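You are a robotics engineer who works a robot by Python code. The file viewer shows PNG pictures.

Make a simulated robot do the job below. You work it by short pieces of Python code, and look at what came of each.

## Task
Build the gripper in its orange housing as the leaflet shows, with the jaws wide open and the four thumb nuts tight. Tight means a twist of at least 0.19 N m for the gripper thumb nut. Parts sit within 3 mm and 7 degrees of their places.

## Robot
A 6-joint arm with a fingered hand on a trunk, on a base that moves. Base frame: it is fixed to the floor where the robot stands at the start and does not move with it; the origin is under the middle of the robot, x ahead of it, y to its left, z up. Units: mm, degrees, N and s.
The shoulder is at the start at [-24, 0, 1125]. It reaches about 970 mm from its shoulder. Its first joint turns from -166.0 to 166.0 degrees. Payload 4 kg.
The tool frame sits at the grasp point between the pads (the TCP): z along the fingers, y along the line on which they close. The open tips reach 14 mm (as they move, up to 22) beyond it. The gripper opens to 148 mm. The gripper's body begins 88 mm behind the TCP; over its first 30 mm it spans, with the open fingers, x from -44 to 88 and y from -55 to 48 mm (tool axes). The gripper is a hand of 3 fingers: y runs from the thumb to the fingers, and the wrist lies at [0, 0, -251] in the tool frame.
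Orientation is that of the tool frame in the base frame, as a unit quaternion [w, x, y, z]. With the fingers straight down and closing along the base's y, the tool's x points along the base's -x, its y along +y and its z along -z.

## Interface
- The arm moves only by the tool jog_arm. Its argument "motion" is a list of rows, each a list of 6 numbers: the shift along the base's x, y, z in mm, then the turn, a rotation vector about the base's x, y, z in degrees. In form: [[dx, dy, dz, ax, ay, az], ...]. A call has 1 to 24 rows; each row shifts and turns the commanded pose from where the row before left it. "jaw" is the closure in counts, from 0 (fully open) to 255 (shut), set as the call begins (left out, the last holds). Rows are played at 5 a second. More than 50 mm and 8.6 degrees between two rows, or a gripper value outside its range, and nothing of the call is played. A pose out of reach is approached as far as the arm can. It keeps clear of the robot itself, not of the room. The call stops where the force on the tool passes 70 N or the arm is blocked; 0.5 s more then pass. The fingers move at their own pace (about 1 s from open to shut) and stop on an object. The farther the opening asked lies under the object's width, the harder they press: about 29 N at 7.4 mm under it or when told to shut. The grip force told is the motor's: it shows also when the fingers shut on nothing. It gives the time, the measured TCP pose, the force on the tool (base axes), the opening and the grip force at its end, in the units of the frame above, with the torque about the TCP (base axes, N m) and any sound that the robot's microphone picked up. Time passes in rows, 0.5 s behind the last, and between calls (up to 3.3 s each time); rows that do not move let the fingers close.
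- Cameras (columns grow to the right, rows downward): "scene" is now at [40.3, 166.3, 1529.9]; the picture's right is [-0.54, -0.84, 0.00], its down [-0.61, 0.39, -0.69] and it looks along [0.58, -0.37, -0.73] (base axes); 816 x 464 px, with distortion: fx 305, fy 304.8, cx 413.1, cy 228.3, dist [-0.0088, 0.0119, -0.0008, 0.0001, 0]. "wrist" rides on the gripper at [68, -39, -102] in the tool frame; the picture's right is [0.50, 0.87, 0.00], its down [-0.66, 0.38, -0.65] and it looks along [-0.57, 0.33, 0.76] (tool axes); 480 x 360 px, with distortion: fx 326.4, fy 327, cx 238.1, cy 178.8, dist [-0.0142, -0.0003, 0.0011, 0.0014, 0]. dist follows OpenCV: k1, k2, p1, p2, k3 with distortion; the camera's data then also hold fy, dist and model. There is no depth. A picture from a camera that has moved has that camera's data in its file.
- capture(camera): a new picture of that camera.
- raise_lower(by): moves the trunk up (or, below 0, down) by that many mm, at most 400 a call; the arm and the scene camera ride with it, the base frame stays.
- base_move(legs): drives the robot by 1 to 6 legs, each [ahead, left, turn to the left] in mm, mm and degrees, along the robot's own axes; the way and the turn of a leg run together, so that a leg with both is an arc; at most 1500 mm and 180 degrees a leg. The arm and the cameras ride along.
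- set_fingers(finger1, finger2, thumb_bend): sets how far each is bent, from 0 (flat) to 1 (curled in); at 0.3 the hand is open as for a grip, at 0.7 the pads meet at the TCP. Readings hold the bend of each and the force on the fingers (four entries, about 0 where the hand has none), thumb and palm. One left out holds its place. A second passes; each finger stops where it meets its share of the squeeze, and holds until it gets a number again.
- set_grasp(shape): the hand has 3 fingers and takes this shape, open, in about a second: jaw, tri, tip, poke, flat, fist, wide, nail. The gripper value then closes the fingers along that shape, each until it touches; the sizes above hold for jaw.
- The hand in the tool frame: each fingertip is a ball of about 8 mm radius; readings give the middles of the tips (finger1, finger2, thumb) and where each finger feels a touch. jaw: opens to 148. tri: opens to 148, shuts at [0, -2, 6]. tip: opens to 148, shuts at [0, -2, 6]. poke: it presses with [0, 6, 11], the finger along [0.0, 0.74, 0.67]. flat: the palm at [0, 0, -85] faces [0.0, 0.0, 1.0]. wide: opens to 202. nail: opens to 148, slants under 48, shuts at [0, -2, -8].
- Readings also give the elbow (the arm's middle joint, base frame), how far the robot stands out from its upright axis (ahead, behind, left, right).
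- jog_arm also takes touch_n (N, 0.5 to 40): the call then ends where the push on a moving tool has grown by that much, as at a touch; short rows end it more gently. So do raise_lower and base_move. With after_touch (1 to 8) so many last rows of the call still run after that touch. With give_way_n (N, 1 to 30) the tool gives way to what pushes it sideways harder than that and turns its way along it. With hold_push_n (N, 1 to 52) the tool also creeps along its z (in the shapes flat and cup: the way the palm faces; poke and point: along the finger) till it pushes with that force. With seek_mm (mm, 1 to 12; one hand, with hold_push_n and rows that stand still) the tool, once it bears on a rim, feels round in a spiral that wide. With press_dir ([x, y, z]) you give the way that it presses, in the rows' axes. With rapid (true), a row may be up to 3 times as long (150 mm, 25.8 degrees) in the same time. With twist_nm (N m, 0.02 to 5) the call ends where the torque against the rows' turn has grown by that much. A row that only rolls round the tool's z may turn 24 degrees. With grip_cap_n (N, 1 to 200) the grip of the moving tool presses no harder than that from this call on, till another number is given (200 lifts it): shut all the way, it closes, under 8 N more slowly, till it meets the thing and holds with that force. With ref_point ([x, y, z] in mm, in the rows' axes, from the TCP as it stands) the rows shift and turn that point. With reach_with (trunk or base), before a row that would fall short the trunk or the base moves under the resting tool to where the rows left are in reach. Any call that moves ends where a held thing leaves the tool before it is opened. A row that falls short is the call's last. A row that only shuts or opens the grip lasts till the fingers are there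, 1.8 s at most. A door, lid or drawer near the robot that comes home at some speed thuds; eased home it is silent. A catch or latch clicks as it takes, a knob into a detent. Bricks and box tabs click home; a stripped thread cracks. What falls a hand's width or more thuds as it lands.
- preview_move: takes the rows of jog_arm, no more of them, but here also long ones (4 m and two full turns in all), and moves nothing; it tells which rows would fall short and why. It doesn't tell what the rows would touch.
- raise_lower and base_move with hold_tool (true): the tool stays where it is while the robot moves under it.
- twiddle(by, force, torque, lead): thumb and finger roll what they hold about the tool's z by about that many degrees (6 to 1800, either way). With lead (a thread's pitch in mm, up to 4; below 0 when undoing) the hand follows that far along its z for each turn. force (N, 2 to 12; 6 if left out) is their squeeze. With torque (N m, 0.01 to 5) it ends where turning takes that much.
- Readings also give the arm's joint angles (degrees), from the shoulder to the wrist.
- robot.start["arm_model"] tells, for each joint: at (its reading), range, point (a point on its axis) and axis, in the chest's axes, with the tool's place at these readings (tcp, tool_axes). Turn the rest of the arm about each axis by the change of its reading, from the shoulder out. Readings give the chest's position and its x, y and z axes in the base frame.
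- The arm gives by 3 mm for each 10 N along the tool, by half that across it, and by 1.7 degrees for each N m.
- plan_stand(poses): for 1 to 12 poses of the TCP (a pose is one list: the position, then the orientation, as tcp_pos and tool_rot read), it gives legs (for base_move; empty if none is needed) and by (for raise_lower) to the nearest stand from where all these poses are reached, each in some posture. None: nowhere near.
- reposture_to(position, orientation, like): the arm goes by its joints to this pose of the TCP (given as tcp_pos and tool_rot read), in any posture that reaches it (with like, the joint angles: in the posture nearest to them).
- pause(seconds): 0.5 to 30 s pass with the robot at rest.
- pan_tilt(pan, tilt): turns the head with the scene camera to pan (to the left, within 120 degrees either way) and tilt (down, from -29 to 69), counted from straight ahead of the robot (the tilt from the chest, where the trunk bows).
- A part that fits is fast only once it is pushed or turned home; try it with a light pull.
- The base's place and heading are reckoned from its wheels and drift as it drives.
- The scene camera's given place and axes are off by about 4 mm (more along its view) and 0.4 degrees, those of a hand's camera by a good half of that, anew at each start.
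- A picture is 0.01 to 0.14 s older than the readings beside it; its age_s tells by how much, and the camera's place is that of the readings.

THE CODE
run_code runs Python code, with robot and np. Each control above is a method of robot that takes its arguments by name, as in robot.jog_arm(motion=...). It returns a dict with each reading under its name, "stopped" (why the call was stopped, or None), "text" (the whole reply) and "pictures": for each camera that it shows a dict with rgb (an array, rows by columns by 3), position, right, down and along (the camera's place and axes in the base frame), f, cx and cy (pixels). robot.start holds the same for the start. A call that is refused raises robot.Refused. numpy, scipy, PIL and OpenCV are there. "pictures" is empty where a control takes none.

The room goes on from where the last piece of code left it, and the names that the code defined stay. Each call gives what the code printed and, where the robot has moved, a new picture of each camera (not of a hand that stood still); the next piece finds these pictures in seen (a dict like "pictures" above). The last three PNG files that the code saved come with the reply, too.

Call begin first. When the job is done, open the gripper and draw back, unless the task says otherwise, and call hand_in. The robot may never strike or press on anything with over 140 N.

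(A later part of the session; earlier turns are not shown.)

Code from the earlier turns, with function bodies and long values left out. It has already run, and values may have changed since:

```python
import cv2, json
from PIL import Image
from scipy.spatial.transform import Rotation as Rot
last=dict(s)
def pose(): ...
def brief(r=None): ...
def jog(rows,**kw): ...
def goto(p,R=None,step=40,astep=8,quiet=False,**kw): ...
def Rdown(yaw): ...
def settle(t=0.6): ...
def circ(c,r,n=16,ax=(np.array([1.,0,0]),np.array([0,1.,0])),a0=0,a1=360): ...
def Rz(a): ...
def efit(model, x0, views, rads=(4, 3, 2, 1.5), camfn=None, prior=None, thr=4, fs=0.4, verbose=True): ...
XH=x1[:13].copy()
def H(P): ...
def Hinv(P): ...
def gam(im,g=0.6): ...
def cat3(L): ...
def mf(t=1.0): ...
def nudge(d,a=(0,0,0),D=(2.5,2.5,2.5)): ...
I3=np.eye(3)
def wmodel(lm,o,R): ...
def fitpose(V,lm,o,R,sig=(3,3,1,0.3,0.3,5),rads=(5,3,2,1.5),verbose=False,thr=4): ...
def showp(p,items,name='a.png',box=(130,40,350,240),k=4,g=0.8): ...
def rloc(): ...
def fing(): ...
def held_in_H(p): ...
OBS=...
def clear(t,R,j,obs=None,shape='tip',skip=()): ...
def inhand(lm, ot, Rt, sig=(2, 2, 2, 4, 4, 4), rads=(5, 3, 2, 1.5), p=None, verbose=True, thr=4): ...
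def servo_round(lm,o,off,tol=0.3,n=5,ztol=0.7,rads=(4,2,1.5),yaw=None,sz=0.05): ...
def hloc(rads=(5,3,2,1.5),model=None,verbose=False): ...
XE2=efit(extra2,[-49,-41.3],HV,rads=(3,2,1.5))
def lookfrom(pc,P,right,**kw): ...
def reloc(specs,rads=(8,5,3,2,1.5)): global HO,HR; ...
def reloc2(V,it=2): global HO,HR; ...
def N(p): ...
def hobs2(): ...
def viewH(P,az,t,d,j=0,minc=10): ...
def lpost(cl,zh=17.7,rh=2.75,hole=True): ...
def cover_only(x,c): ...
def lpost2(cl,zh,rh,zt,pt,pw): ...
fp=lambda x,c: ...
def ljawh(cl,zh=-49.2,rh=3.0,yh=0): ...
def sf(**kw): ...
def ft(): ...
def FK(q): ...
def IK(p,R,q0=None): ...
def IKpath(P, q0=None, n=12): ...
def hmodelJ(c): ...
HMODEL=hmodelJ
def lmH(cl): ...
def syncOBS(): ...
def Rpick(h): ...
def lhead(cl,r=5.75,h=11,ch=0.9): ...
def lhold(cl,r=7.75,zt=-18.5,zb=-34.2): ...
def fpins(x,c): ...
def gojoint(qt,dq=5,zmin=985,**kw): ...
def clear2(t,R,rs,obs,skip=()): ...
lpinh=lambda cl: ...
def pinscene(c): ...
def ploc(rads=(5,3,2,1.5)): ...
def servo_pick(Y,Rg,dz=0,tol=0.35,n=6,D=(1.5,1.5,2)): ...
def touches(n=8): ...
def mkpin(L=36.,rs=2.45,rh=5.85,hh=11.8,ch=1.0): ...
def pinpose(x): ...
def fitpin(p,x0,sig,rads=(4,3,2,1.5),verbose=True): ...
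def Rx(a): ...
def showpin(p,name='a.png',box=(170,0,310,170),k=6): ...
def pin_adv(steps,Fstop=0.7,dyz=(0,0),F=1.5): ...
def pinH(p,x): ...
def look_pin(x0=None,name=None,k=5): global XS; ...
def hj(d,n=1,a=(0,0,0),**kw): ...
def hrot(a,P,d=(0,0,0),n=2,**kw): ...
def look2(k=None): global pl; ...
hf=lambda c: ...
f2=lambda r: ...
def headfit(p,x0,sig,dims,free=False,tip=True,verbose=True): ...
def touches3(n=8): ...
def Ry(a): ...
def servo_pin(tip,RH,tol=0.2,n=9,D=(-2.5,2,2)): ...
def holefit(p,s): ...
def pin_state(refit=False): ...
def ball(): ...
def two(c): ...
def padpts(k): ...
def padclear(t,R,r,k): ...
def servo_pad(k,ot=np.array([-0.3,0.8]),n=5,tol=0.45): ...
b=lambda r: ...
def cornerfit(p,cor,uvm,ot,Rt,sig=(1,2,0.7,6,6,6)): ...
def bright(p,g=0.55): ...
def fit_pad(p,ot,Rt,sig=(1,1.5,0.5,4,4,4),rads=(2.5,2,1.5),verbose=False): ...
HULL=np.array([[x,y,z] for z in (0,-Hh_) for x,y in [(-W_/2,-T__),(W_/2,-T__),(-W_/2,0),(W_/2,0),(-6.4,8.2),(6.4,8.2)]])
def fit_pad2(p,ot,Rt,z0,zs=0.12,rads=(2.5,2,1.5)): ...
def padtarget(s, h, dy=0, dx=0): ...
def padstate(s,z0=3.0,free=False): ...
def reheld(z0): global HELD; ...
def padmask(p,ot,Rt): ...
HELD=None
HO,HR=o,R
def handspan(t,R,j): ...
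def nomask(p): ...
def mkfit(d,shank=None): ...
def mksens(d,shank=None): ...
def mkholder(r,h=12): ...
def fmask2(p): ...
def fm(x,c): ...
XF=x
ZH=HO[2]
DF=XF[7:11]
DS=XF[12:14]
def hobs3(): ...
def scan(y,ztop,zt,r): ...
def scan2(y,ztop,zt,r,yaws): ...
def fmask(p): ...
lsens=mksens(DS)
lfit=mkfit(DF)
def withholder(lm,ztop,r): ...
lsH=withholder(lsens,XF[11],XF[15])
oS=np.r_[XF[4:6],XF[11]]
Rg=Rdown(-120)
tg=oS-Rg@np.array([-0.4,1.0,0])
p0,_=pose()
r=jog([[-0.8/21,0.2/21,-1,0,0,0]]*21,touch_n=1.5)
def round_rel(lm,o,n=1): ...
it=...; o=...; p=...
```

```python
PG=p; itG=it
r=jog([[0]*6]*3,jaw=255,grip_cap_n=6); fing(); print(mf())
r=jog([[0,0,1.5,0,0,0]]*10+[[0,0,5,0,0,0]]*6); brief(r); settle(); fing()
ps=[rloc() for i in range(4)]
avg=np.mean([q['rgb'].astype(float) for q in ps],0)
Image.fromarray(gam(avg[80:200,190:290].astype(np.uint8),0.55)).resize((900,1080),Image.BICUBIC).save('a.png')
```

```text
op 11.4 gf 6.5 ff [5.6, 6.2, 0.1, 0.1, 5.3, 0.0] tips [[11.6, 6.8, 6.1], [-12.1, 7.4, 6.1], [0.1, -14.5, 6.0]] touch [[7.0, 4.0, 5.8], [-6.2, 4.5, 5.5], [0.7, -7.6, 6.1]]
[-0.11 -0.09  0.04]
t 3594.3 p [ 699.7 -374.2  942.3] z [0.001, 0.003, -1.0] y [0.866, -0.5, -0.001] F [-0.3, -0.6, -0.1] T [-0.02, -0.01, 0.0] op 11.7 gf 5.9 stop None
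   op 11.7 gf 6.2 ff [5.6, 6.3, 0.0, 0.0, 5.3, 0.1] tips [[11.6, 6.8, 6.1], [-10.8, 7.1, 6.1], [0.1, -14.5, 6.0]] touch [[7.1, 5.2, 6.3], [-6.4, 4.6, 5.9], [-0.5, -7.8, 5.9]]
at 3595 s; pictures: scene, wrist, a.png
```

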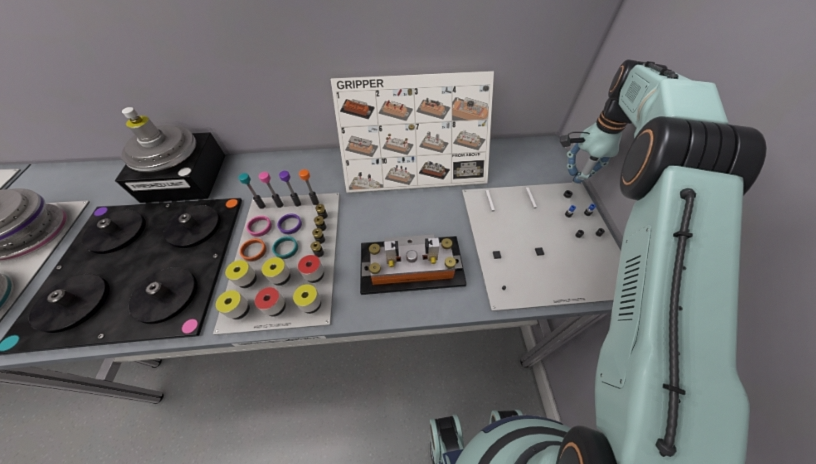

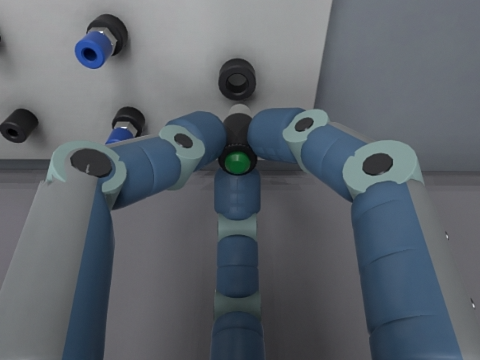

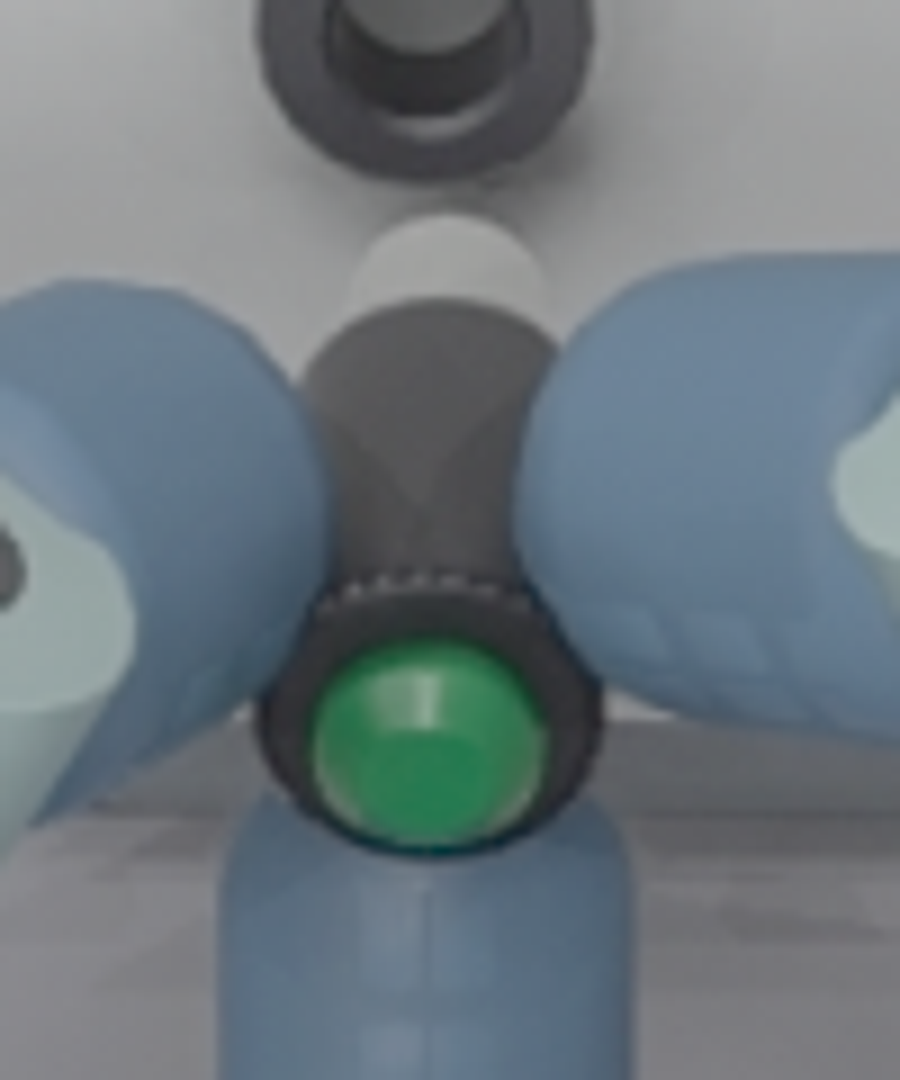

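```python
def mksens2(d,shank=None):
    ra,rd,h=d[:3]
    def lm(cl):
        a=np.degrees(np.arctan2(cl[1],cl[0]))
        L=[circ([0,0,-0.4],ra,8,a0=a+85,a1=a+140),circ([0,0,-0.4],ra,8,a0=a-140,a1=a-85),circ([0,0,0],rd,14,a0=a-85,a1=a+85),circ([0,0,-h],7.79,14,a0=a-50,a1=a+50)]
        if shank: L+=[circ([0,0,-h-shank[1]],shank[0],12,a0=a-70,a1=a+70)]
        return cat3(L)
    return lm
q=dict(PG); q['mask']=np.zeros_like(PG['mask']); oG=PG['t']+PG['R']@itG
DS2=efit(lambda x,c: wmodel(mksens2(x),oG,I3)(c),[7.65,5,26.1],[q],rads=(3,2,1.5)); print(DS2)
lsens2=mksens2(DS2)
def fit_round(p,lm,ot,Rt,zs=0.2,rads=(3,2,1.5),verbose=False):
    q=dict(p); q['mask']=np.zeros_like(p['mask'])
    return inhand(lm,ot,Rt,sig=(2,2,zs,5,5,0.01),rads=rads,p=q,verbose=verbose,thr=3)
RtG=PG['R'].T@I3
for p in ps:
    q,o2,R2,f=fit_round(p,lsens2,itG,RtG); print(o2,R2[:,2].round(3).tolist())
SH=efit(lambda x,c: wmodel(mksens2(DS2,tuple(x)),q['t']+q['R']@o2,q['R']@R2)(c),[5.2,13.2],[q],rads=(3,2,1.5),thr=3); print(SH)
showp(q,[wmodel(mksens2(DS2,tuple(SH)),q['t']+q['R']@o2,q['R']@R2)],'a.png',(200,90,280,190),k=10,g=0.55)
```

```text
med|res| [0.18] n [44]
[ 7.69  4.64 26.08]
[-0.09  0.52 -0.13] [0.015, -0.043, -0.999]
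[-0.07  0.52 -0.14] [0.016, -0.042, -0.999]
[-0.1   0.53 -0.14] [0.015, -0.042, -0.999]
[-0.09  0.53 -0.14] [0.016, -0.042, -0.999]
  med|res| [0.08] n [54]
[ 5.4  13.77]
at 3595 s; pictures: a.png
```

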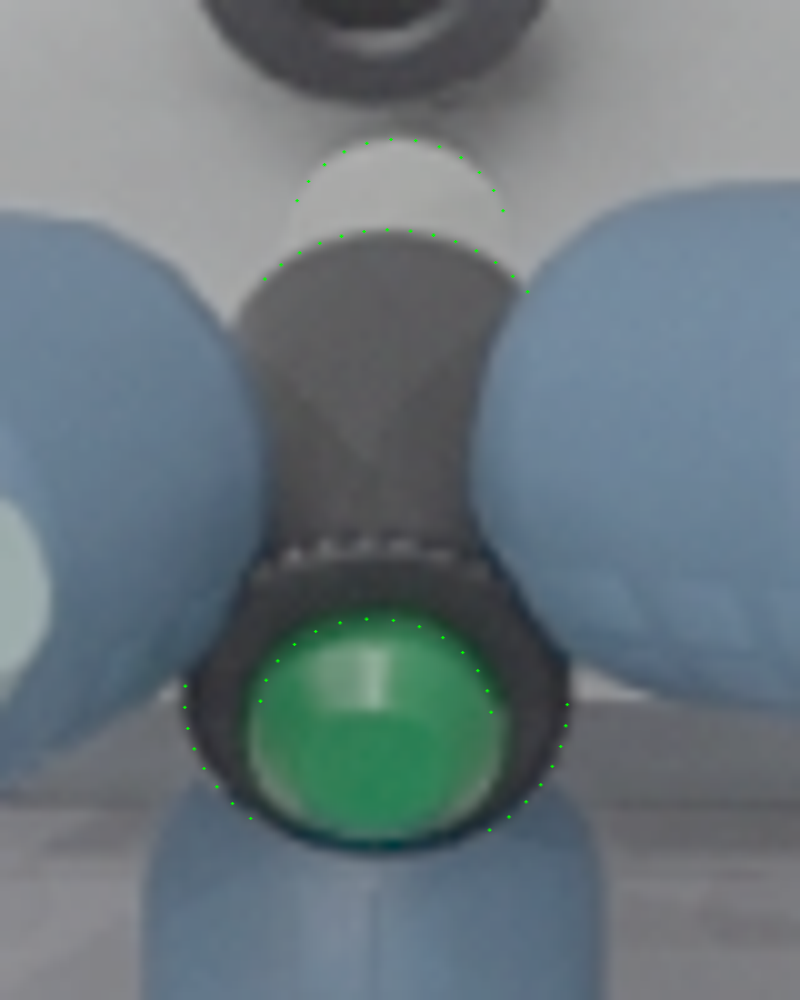

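```python
def settip(lm,ot,Rt,L,r):
    global HELD,HULL,TIPL,LMTOP
    TIPL=L; LMTOP=lm
    HELD=(wmodel(lm,np.array([0,0,L]),I3),ot-Rt[:,2]*L,Rt)
    HULL=np.vstack([circ([0,0,L],r,12)[0],circ([0,0,13],r,12)[0],circ([0,0,0],r*0.7,12)[0]])
def topof(): return HELD[1]+HELD[2][:,2]*TIPL
def aimR(yaw):
    # hand orientation at about this yaw that stands the held part upright
    R=Rdown(yaw); zc=R@HELD[2][:,2]; a=np.cross(zc,HR[:,2]); return Rot.from_rotvec(a/np.linalg.norm(a)*np.arcsin(np.linalg.norm(a))).as_matrix()@R
lsens3=mksens2(DS2,(5.4,13.77))
settip(lsens3,o2,R2,39.7,7.9)
Rg=aimR(-150); tg=H([57.8,0,-10+12])-Rg@HELD[1]; print(tg,Rg[:,2],clear2(tg,Rg,(14,14,14),hobs3()))
p0,_=pose(); goto([p0[0]-30,p0[1]+40,1030],None,step=25,quiet=True)
goto([tg[0]+15,tg[1],1030],Rg,step=35); fing()
goto(tg+[5,0,25],Rg,step=15,quiet=True); goto(tg,Rg,step=6,touch_n=3); settle(); fing()
p=hloc(); print(p['dv']); q,o3,R3,f=fit_round(p,lsens3,o2,R2); print(o3,R3[:,2].round(3).tolist())
showp(p,[HMODEL],'a.png',(80,0,400,240),k=4,g=0.7)
```

```text
[559.93  97.08 943.95] [-0.01  0.04 -1.  ] (15.3, 'pad-1', 37)
t 3599.3 p [ 574.7   98.9 1028.3] z [-0.004, 0.045, -0.999] y [0.5, -0.865, -0.04] F [-0.6, 0.5, -0.5] T [0.0, 0.01, 0.03] op 10.6 gf 6.5 stop None
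   op 10.6 gf 6.5 ff [5.3, 5.8, 0.0, 0.0, 4.9, 0.1] tips [[11.6, 6.8, 6.1], [-11.6, 7.4, 5.0], [0.8, -13.0, 6.1]] touch [[7.3, 4.2, 6.3], [-6.1, 5.4, 5.8], [0.1, -7.3, 5.6]]
t 3602.2 p [559.   94.9 945.6] z [-0.008, 0.037, -0.999] y [0.5, -0.865, -0.036] F [0.0, -1.4, -0.4] T [-0.03, 0.03, 0.02] op 10.6 gf 5.7 stop None
   op 11.2 gf 6.0 ff [6.3, 5.9, 0.0, 0.1, 5.2, 0.1] tips [[11.6, 6.8, 6.1], [-10.2, 6.8, 6.3], [0.8, -13.0, 6.1]] touch [[7.2, 4.0, 5.7], [-5.6, 4.9, 5.3], [0.3, -7.1, 6.0]]
Traceback (most recent call last):
  File "code94", line 12, in hmodelC
    L.append(extra_model(XE,c))
             ~~~~~~~~~~~^^^^^^
  File "code114", line 11, in extra_model
    def extra_model(x,c): return extra2(XE2,c)
                                 ~~~~~~^^^^^^^
  File "code114", line 6, in extra2
    P,T_=cat(L); ok=occl(cl,P,[([-35.9,-94.7,-43],[35.9,94.7,8]),MAN,([-19,-122,-43],[19,122,-25])])
                    ~~~~^^^^^^^^^^^^^^^^^^^^^^^^^^^^^^^^^^^^^^^^^^^^^^^^^^^^^^^^^^^^^^^^^^^^^^^^^^^^
  File "code31", line 6, in occl
    for lo,hi in boxes:
        ^^^^^
ValueError: not enough values to unpack (expected 2, got 0)
at 3603 s; pictures: scene, wrist
```

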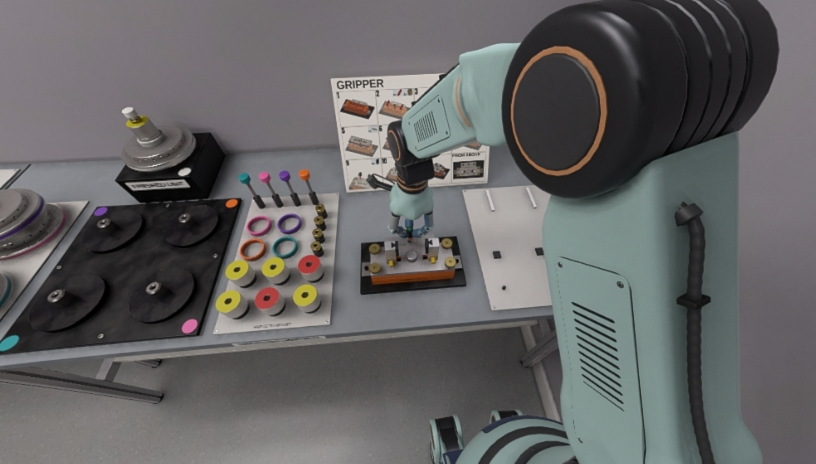

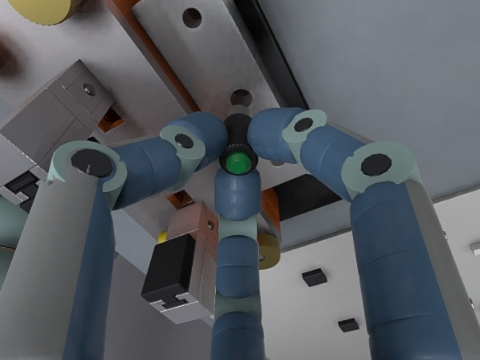

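```python
print(XE2)
MOBS={}
def hobs3():
    o=hobs2()
    for s in (1,-1): o['pad%d'%s]=('b',*H([0.5,s*32.7,0])[:2],10.8,3.3,ZH+68.3)
    for k,(y,r,z) in MOBS.items(): o[k]=('c',*H([57.8,y,0])[:2],r,ZH+z)
    return o
MAN=([36,-61.6,-43],[73.4,61.6,-10.2])
p=hloc(); print(p['dv']); q,o3,R3,f=fit_round(p,lsens3,o2,R2); print(o3,R3[:,2].round(3).tolist())
q1=dict(p); q1['mask']=p['mask2']
showp(q1,[HMODEL],'a.png',(0,0,400,260),k=3,g=0.7)
showp(q,[f],'b.png',(200,70,280,190),k=9,g=0.55)
```

```text
[-49.86 -39.28]
[-0.44 -0.35  0.44  0.1   0.07 -0.03]
[-0.25  1.06 -0.06] [0.021, -0.019, -1.0]
at 3603 s; pictures: a.png, b.png
```

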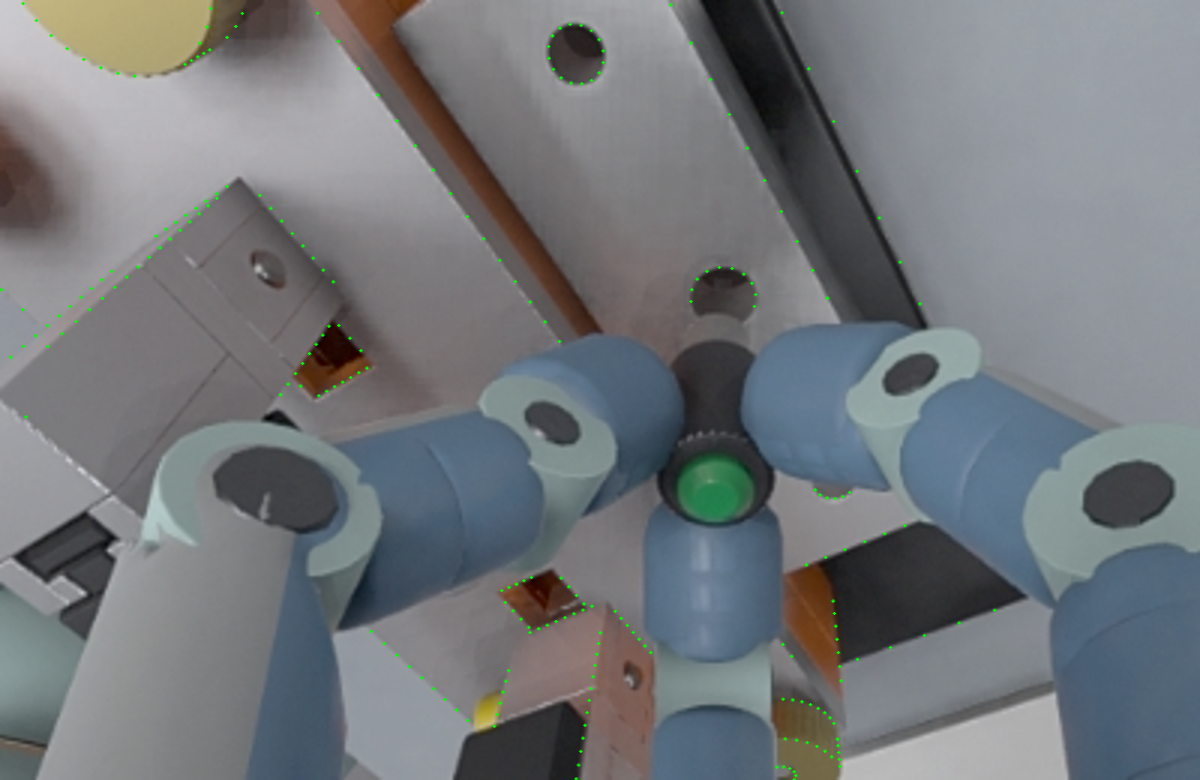

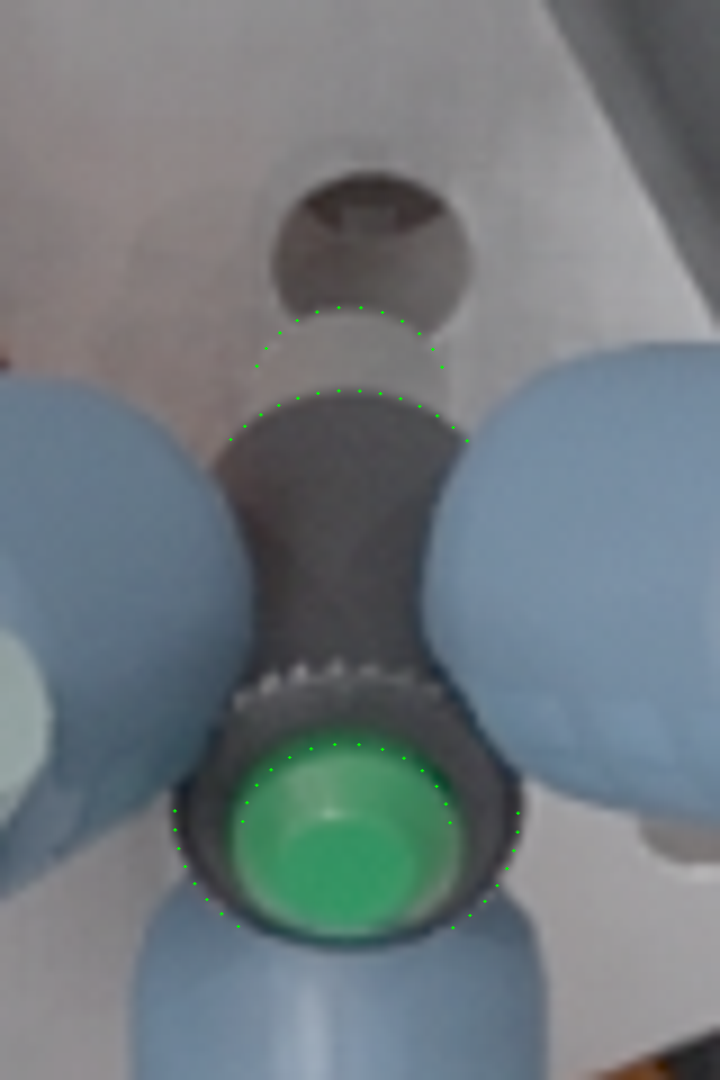

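```python
print(XH[8:13])
def rstate(zs=0.05,rads=(2.5,2,1.5)):
    p=hloc(); q,o,R,f=fit_round(p,LMTOP,topof(),HELD[2],zs=zs,rads=rads); 
    global HELD
    HELD=(HELD[0],o-R[:,2]*TIPL,R)
    return p,q,f
```

```text
Traceback (most recent call last):
  File "code257", line 4
SyntaxError: name 'HELD' is used prior to global declaration
at 3603 s; pictures: none, as the robot has not moved
```

```python
def rstate(zs=0.05,rads=(2.5,2,1.5)):
    global HELD
    p=hloc(); q,o,R,f=fit_round(p,LMTOP,topof(),HELD[2],zs=zs,rads=rads)
    HELD=(HELD[0],o-R[:,2]*TIPL,R); return p,q,f
def rservo(hole,h,tol=0.2,n=8,D=(1.5,1.5,2)):
    k=0
    for i in range(n):
        p,q,f=rstate(); tip,RH=held_in_H(p); e=np.array(hole)+[0,0,h]-tip; a=np.degrees(np.cross(RH[:,2],[0,0,1]))
        print('  tip err',e,'tilt',a[:2],'top in tool',topof())
        if (np.linalg.norm(e[:2])<tol*(1+0.1*i) and abs(e[2])<0.9 and abs(a).max()<0.9) or i==n-1: break
        a=np.where(abs(a)>0.5,a,0); ab=HR@a
        Rn=Rot.from_rotvec(np.radians(ab)).as_matrix()@p['R']; d=H(np.array(hole)+[0,0,h])-Rn@HELD[1]-p['t']
        k=1 if (np.linalg.norm(d)>1.3 or abs(a).max()>0) else k+1
        nudge(d/min(k,2.5),ab,D)
    return p,q,f,e
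holeM=np.array([XH[8],0,XH[10]])
p,q,f,e=rservo(holeM,3.5)
showp(q,[f,lambda c:cat3([circ(H(holeM),XH[11],24)])],'b.png',(200,70,280,190),k=9,g=0.55)
```

```text
tip err [ 1.86  1.46 -8.56] tilt [-0.76 -0.94] top in tool [-0.2   1.02 -0.13]
  tip err [-0.64  0.11 -0.29] tilt [0.04 0.07] top in tool [-0.18  1.02 -0.12]
  tip err [-0.3  -0.27 -0.46] tilt [-0.3   0.44] top in tool [-0.48  1.3  -0.12]
  tip err [ 0.06 -0.45  0.18] tilt [-0.54  0.64] top in tool [-0.55  1.3  -0.11]
  tip err [-0.98 -0.14  0.15] tilt [-0.51  0.62] top in tool [-0.7   1.42 -0.11]
  tip err [ 1.15  0.91 -0.28] tilt [ 0.8  -0.85] top in tool [-0.39  1.34 -0.1 ]
  tip err [-0.51 -0.44 -0.05] tilt [-0.12  0.51] top in tool [-0.52  1.34 -0.1 ]
  tip err [ 0.14  0.29 -0.32] tilt [-0.11 -0.22] top in tool [-0.45  1.36 -0.09]
at 3614 s; pictures: scene, wrist, b.png
```

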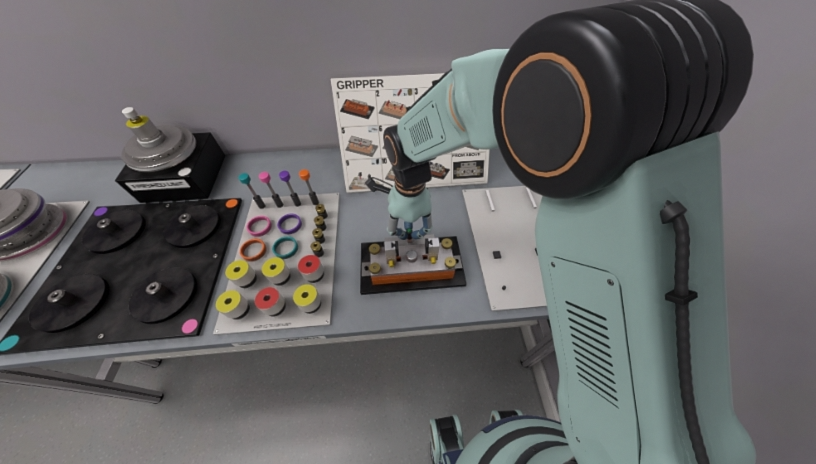

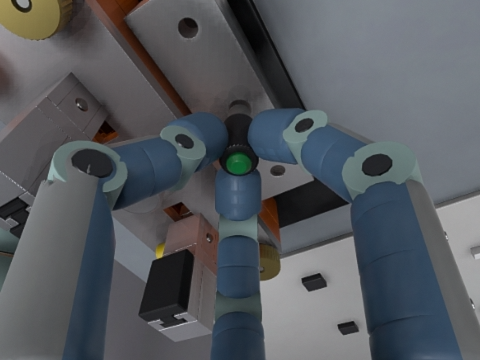

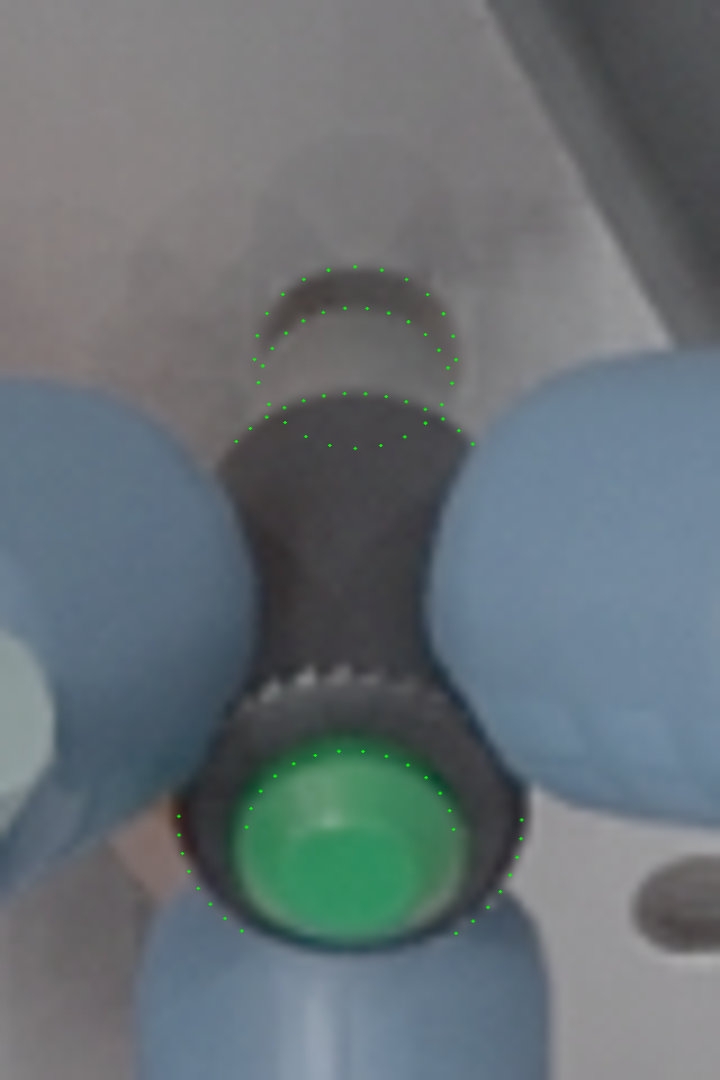

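```python
F0=mf()
def rinsert(hole,steps,F=2.0,Fstop=1.0):
    for n in steps:
        r=jog([[0,0,-1,0,0,0]]*n,touch_n=F); Fm=mf()-F0; p,q,f=rstate(); tip,RH=held_in_H(p)
        print('  tip',tip-hole,'tilt',np.degrees(np.cross(RH[:,2],[0,0,1]))[:2],'F',Fm,'top in tool',topof(),[last['finger forces'][i] for i in (0,1,4)])
        if r['stopped'] or Fm[2]>Fstop: break
    return p,q,f
p,q,f=rinsert(holeM,(3,4))
showp(q,[f,lambda c:cat3([circ(H(holeM),XH[11],24)])],'b.png',(200,70,280,190),k=9,g=0.55)
```

```text
tip [0.38 0.18 0.13] tilt [-1.02  0.58] F [-0.28 -0.13  0.28] top in tool [-0.7   1.48 -0.08] [6.1, 5.6, 4.8]
  >> stopped in row 4: the force on the tool changed by as much as was asked; the commanded pose now lies on the row's line, as far along as the tool got
  tip [ 0.07 -0.47 -1.43] tilt [0.01 0.25] F [ 0.3  -0.27 -0.08] top in tool [-0.6   1.36 -0.08] [6.3, 5.7, 4.7]
at 3619 s; pictures: scene, wrist, b.png
```

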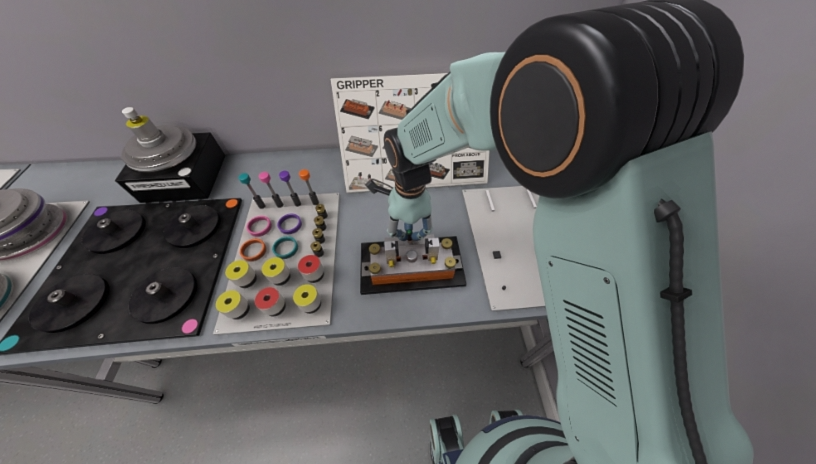

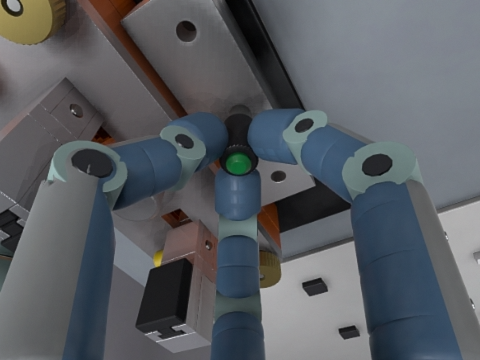

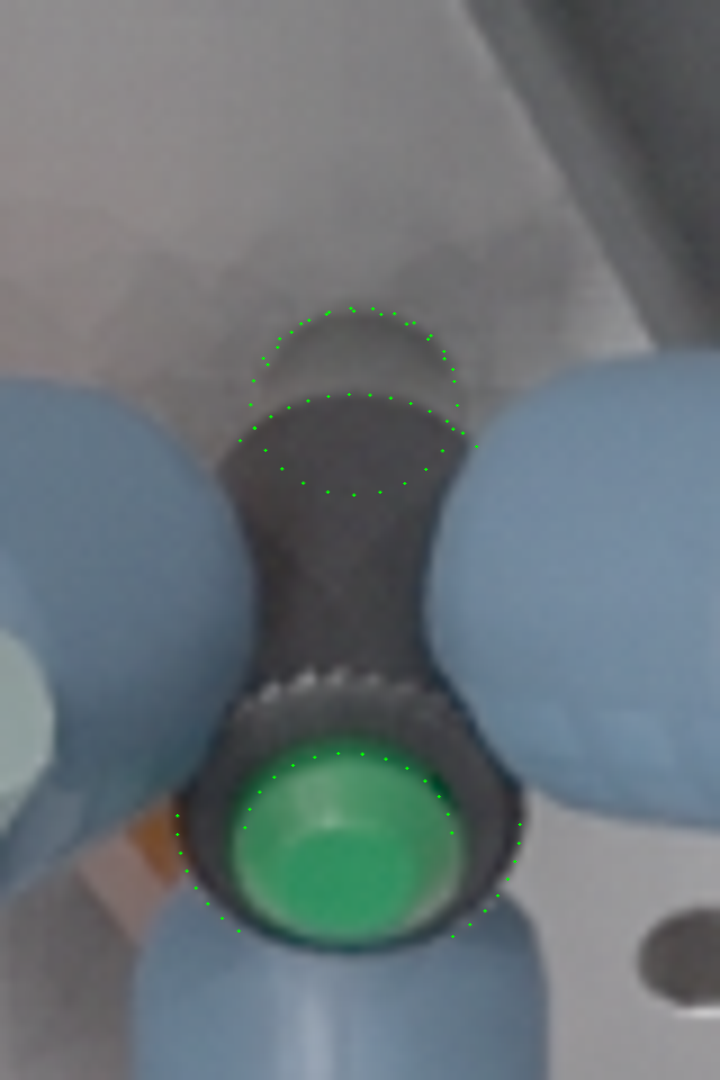

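```python
LMTOP=lsens2
p,q,f=rinsert(holeM,(3,3),F=3.0)
showp(q,[f,lambda c:cat3([circ(H(holeM),XH[11],24)])],'b.png',(200,70,280,190),k=9,g=0.55)
```

```text
tip [-0.07 -0.2  -3.7 ] tilt [-0.89  0.18] F [ 0.18 -0.01  0.13] top in tool [-0.76  1.55 -0.06] [6.3, 5.7, 4.8]
  tip [-0.15 -0.16 -7.08] tilt [-0.82 -0.14] F [ 0.4  -0.05  0.22] top in tool [-0.7   1.61 -0.05] [5.9, 6.2, 4.6]
at 3623 s; pictures: scene, wrist, b.png
```

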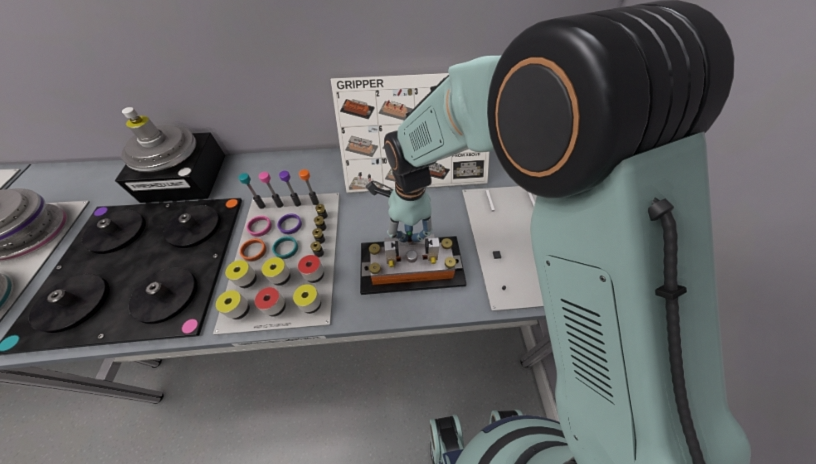

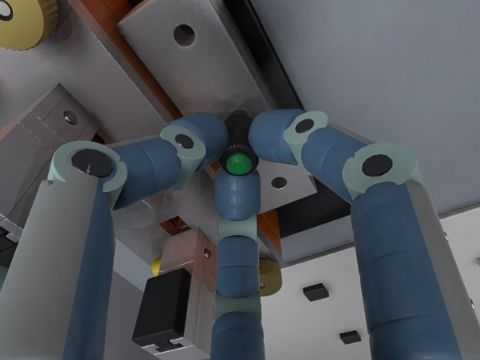

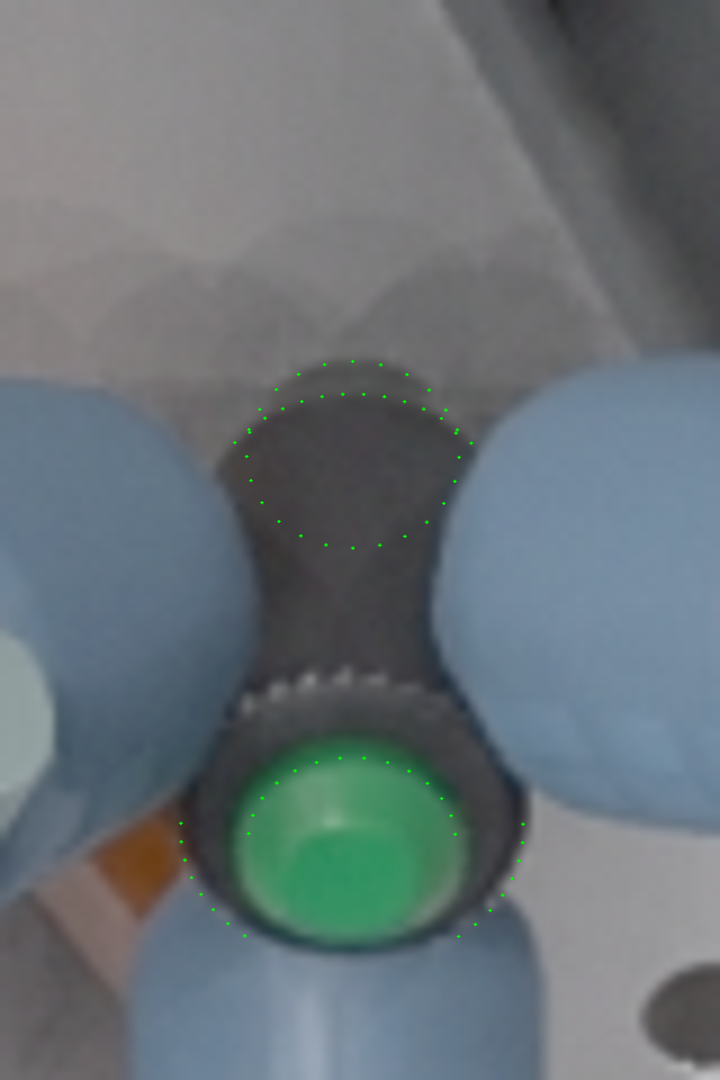

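```python
p,q,f=rinsert(holeM,(4,2,2),F=3.0,Fstop=1.2)
print(clear2(p['t'],p['R'],(18,18,18),hobs3()))
showp(q,[f],'b.png',(200,70,280,190),k=9,g=0.55)
```

```text
tip [ -0.1   -0.33 -11.38] tilt [-0.51  0.01] F [-0.01 -0.14  0.15] top in tool [-0.68  1.5  -0.04] [6.4, 5.9, 5.1]
  tip [ -0.09  -0.26 -12.96] tilt [-0.58 -0.02] F [-0.15 -0.36 -0.02] top in tool [-0.68  1.52 -0.03] [6.3, 6.0, 5.2]
  tip [  0.    -0.14 -14.48] tilt [-1.18  0.45] F [ 0.   -0.46  1.99] top in tool [-0.97  1.7  -0.02] [6.5, 6.1, 5.2]
(3.1, 'body', 26)
at 3628 s; pictures: scene, wrist, b.png
```

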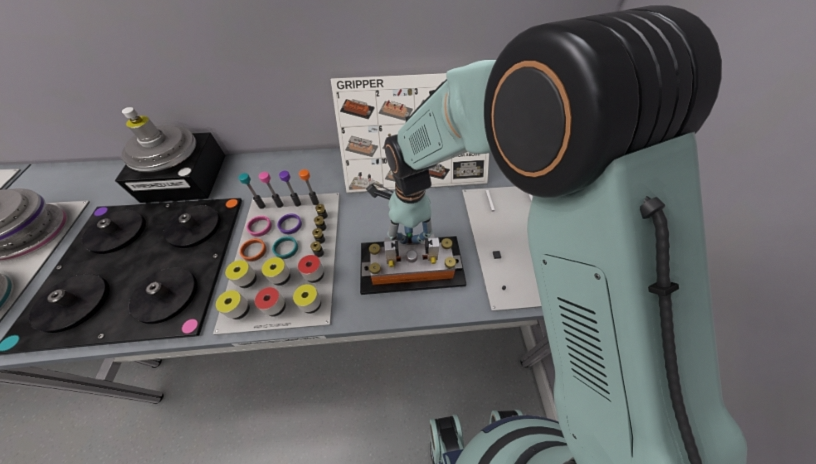

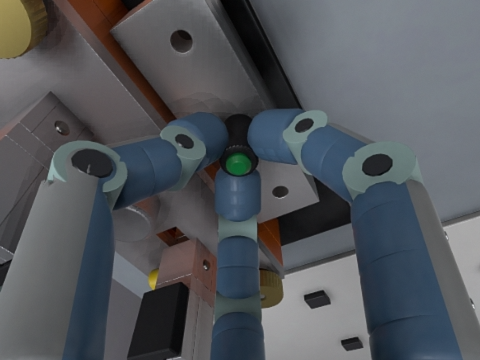

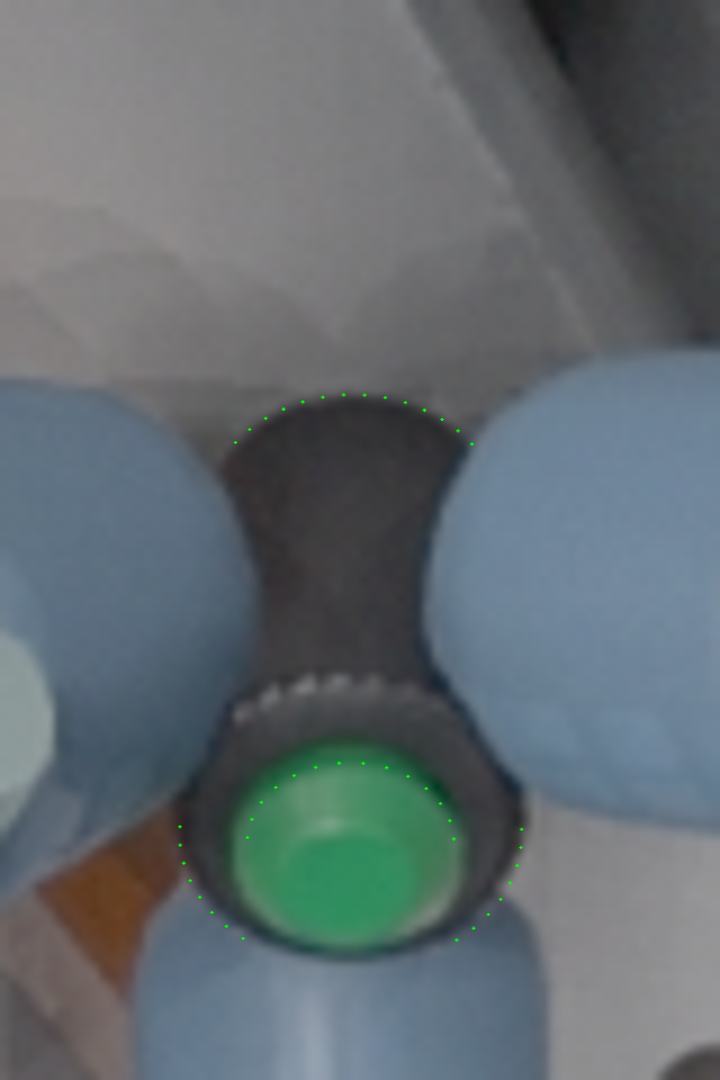

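```python
b=lambda r: 0.3+(82-r)/185
sf(finger1=b(18),finger2=b(18),thumb_bend=b(18)); fing(); print(mf()-F0); HELD=None
r=jog([[0,0,2,0,0,0]]*10+[[0.5,0,5,0,0,0]]*4,touch_n=3); brief(r); settle()
p=hloc(); o,R=fitpose(p,lsens2,H([57.8,0,16.1]),I3,sig=(.5,.5,2,1,1,.01)); print(Hinv(o),R[:,2])
showp(p,[wmodel(lsens2,o,R)],'b.png',(190,20,290,150),k=7,g=0.6)
MOBS['green']=(0,7.8,19); OBS.pop('green'); OBS['hold3']=('c',XF[4],XF[5],11,870)
```

```text
op 16.7 gf 0.0 ff [0.1, 0.0, 0.0, 0.1, 0.0, 0.1] tips [[15.3, 9.4, 5.3], [-15.7, 9.0, 5.9], [-0.3, -19.2, 6.0]] touch [[6.9, 5.6, 6.1], [-6.9, 4.5, 5.9], [0.6, -7.0, 4.6]]
[-0.06 -0.15  0.4 ]
t 3633.2 p [562.3  96.3 956. ] z [-0.003, 0.02, -1.0] y [0.499, -0.867, -0.019] F [0.2, -0.5, 0.3] T [-0.04, -0.03, 0.02] op 17.2 gf 0.1 stop None
[57.87 -0.19 15.95] [-0.  0.  1.]
at 3634 s; pictures: scene, wrist, b.png
```

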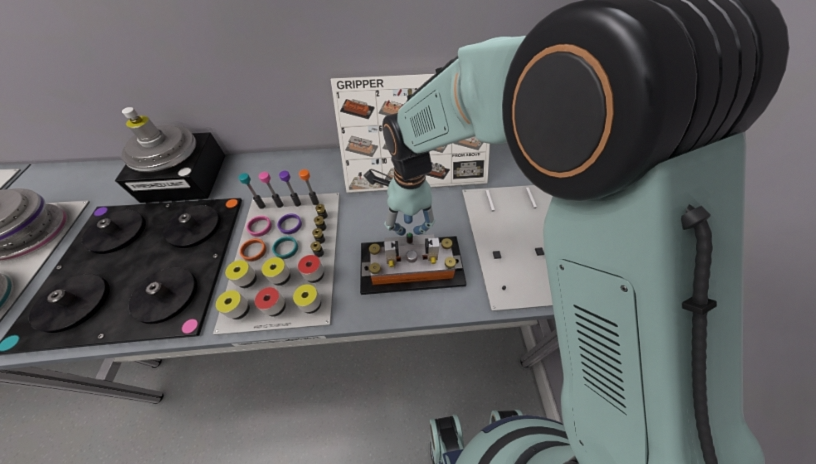

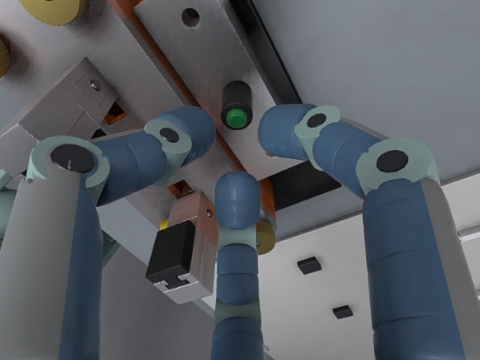

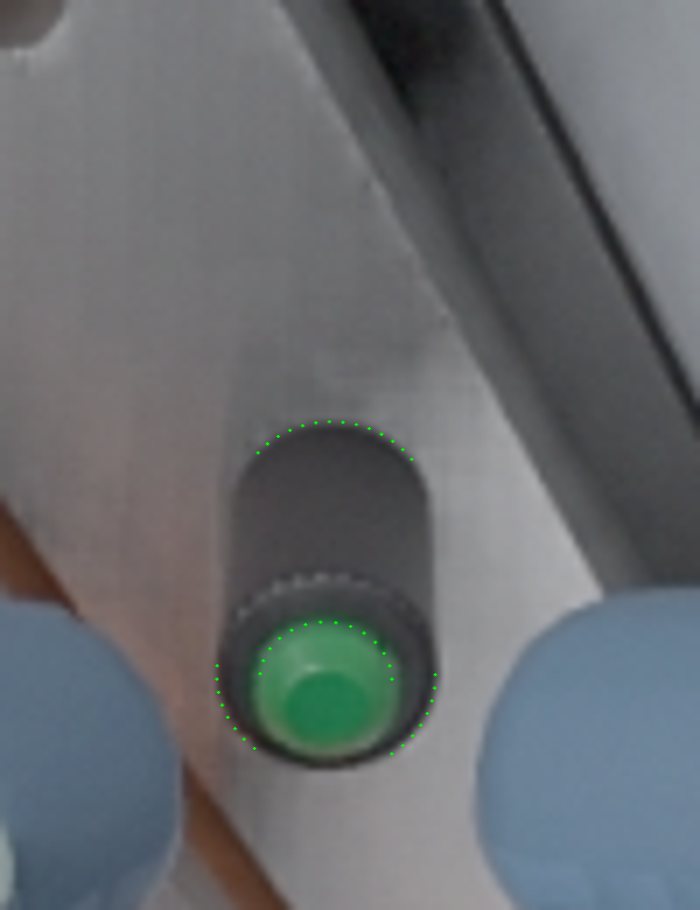

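```python
lfH=withholder(lfit,XF[6],XF[14])
def round_rel(lm,o,R0=I3):
    p=rloc(); o,R=fitpose(p,lm,o,R0,sig=(3,3,1.5,.02,.02,.02),rads=(4,2,1.5)); return p,o,(o-p['t'])@p['R']
def centre_on(lm,o,R0,off,tol=0.55,n=5):
    for i in range(n):
        p,o,it=round_rel(lm,o,R0); print('  ',o,it)
        e=p['R']@(it-np.array(off))
        if (np.linalg.norm(e[:2])<tol and abs(e[2])<0.9) or i==n-1: break
        nudge(e*(0.8 if np.linalg.norm(e)<1.3 else 1),D=(1.3,1.3,2))
    return p,o,it
def approach_fit(k,yaw):
    oF=np.r_[XF[2*k:2*k+2],XF[6]]; R0=Rz(XF[16+k]); Rg=Rdown(yaw); tg=oF-Rg@np.array([-0.4,1.0,0.8])
    print(tg,clear(tg,Rg,216,skip=('blue%d'%(k+1),)),handspan(tg,Rg,216))
    p0,_=pose(); goto([p0[0]+10,p0[1],1030],None,quiet=True,step=20,jaw=216)
    goto([tg[0],tg[1]+30,1020],Rg,step=35,quiet=True); goto(tg+[0,0,50],Rg,step=20,quiet=True); goto(tg+[0,0,20],Rg,step=10); settle()
    p,o,it=centre_on(lfH,oF,R0,[-0.4,1.0,19],tol=0.8,n=3)
    return p,o,it,R0
p,o,it,R0F=approach_fit(0,-102)
showp(p,[wmodel(lfH,o,R0F)],'a.png',(160,30,320,220),k=5,g=0.6)
```

```text
[ 627.12 -348.27  892.32] (9.9, 'blue2') (-407, -304, -408)
t 3640.5 p [ 627.4 -349.1  912.4] z [0.001, -0.002, -1.0] y [0.979, -0.204, 0.002] F [0.1, -0.4, -0.4] T [-0.01, 0.01, 0.0] op 23.9 gf 0.0 stop None
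   [ 629.56 -349.47  891.82] [-0.28  1.97 19.91]
   [ 627.56 -348.9   892.23] [-0.28  1.38 18.91]
at 3643 s; pictures: scene, wrist, a.png
```

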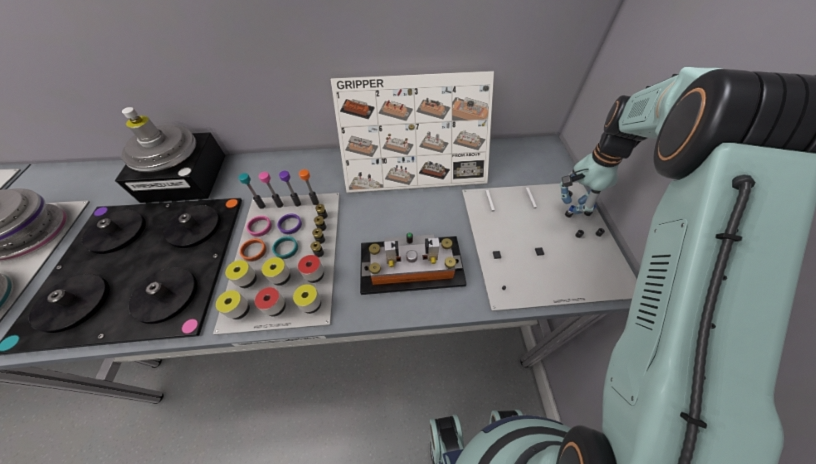

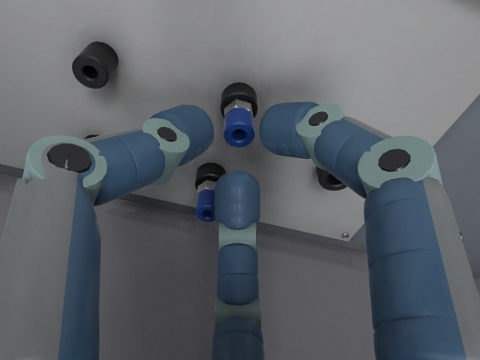

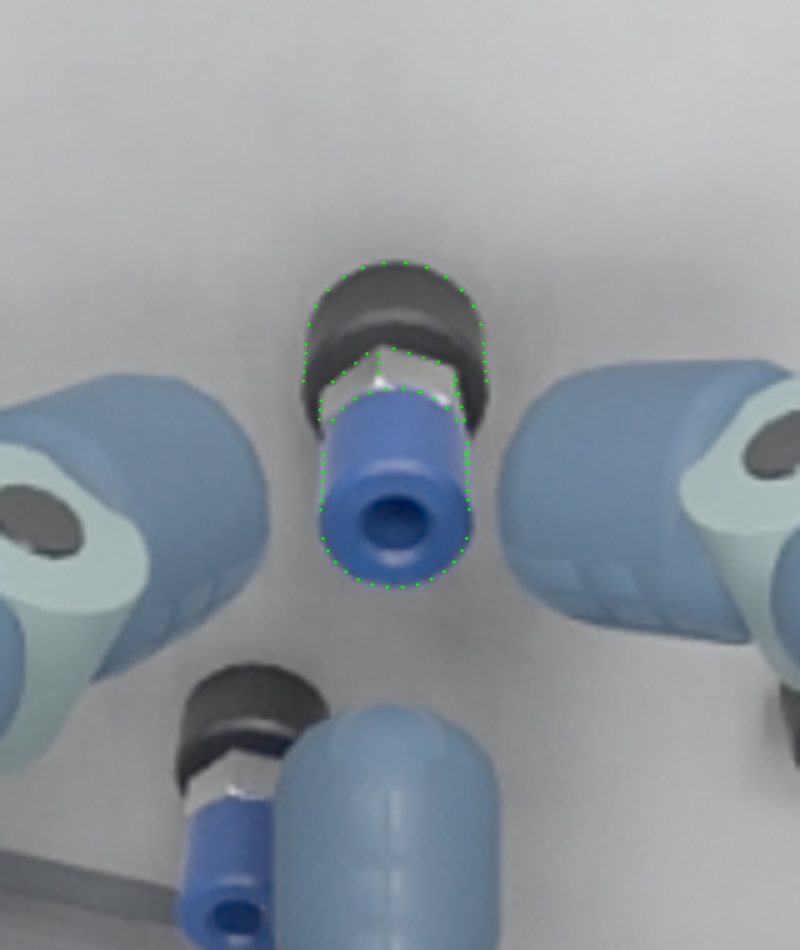

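```python
def grab_fit(o,it,R0F):
    r=jog([[0,0,-1,0,0,0]]*int(round(it[2]-0.6)),touch_n=1.5); brief(r); settle()
    assert not r['stopped']
    p,o,it=centre_on(lfH,o,R0F,[-0.4,1.1,0.6])
    assert np.hypot(it[0]+0.4,it[1]-1.1)<1.0
    r=jog([[0]*6]*3,jaw=255,grip_cap_n=6); fing(); print(mf())
    r=jog([[0,0,1.5,0,0,0]]*10+[[0,0,5,0,0,0]]*6); brief(r); settle(); fing()
    return p,o,it
PG,oG,itG=grab_fit(o,it,R0F); RtG=PG['R'].T@R0F
ps=[rloc() for i in range(4)]
avg=np.mean([q['rgb'].astype(float) for q in ps],0)
a1=np.array(Image.fromarray(gam(avg[90:190,200:280].astype(np.uint8),0.55)).resize((720,900),Image.BICUBIC))
a2=showp(PG,[wmodel(lfH,oG,R0F)],None,(200,90,280,190),k=9,g=0.55)
Image.fromarray(np.hstack([a2,a1])).save('a.png')
```

```text
t 3646.5 p [ 628.2 -349.   894.2] z [0.0, -0.01, -1.0] y [0.978, -0.207, 0.002] F [-0.5, 0.0, 0.5] T [0.0, 0.02, 0.0] op 23.9 gf 0.2 stop None
   [ 628.33 -349.19  891.36] [-0.59  1.63  1.16]
   [ 628.15 -348.97  891.75] [0.09 1.39 0.27]
   [ 628.31 -349.29  891.32] [-0.69  1.12  1.21]
   op 11.7 gf 5.7 ff [4.9, 5.2, 0.0, 0.1, 4.5, 0.0] tips [[11.0, 5.8, 6.0], [-11.1, 6.4, 6.3], [-0.5, -13.9, 5.3]] touch [[5.0, 3.5, 5.7], [-5.9, 3.2, 6.4], [-0.7, -6.8, 4.4]]
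[0.37 0.2  0.15]
t 3656.3 p [ 628.9 -348.   938.8] z [0.0, -0.01, -1.0] y [0.978, -0.207, 0.002] F [-0.5, 1.0, 0.0] T [0.01, 0.02, -0.01] op 11.6 gf 6.0 stop None
   op 11.6 gf 5.5 ff [4.7, 5.5, 0.0, 0.0, 4.8, 0.0] tips [[9.5, 5.5, 6.3], [-11.1, 6.4, 6.3], [-0.5, -13.9, 5.3]] touch [[4.6, 3.4, 6.1], [-6.5, 3.2, 5.7], [-0.5, -6.5, 5.4]]
at 3657 s; pictures: scene, wrist, a.png
```

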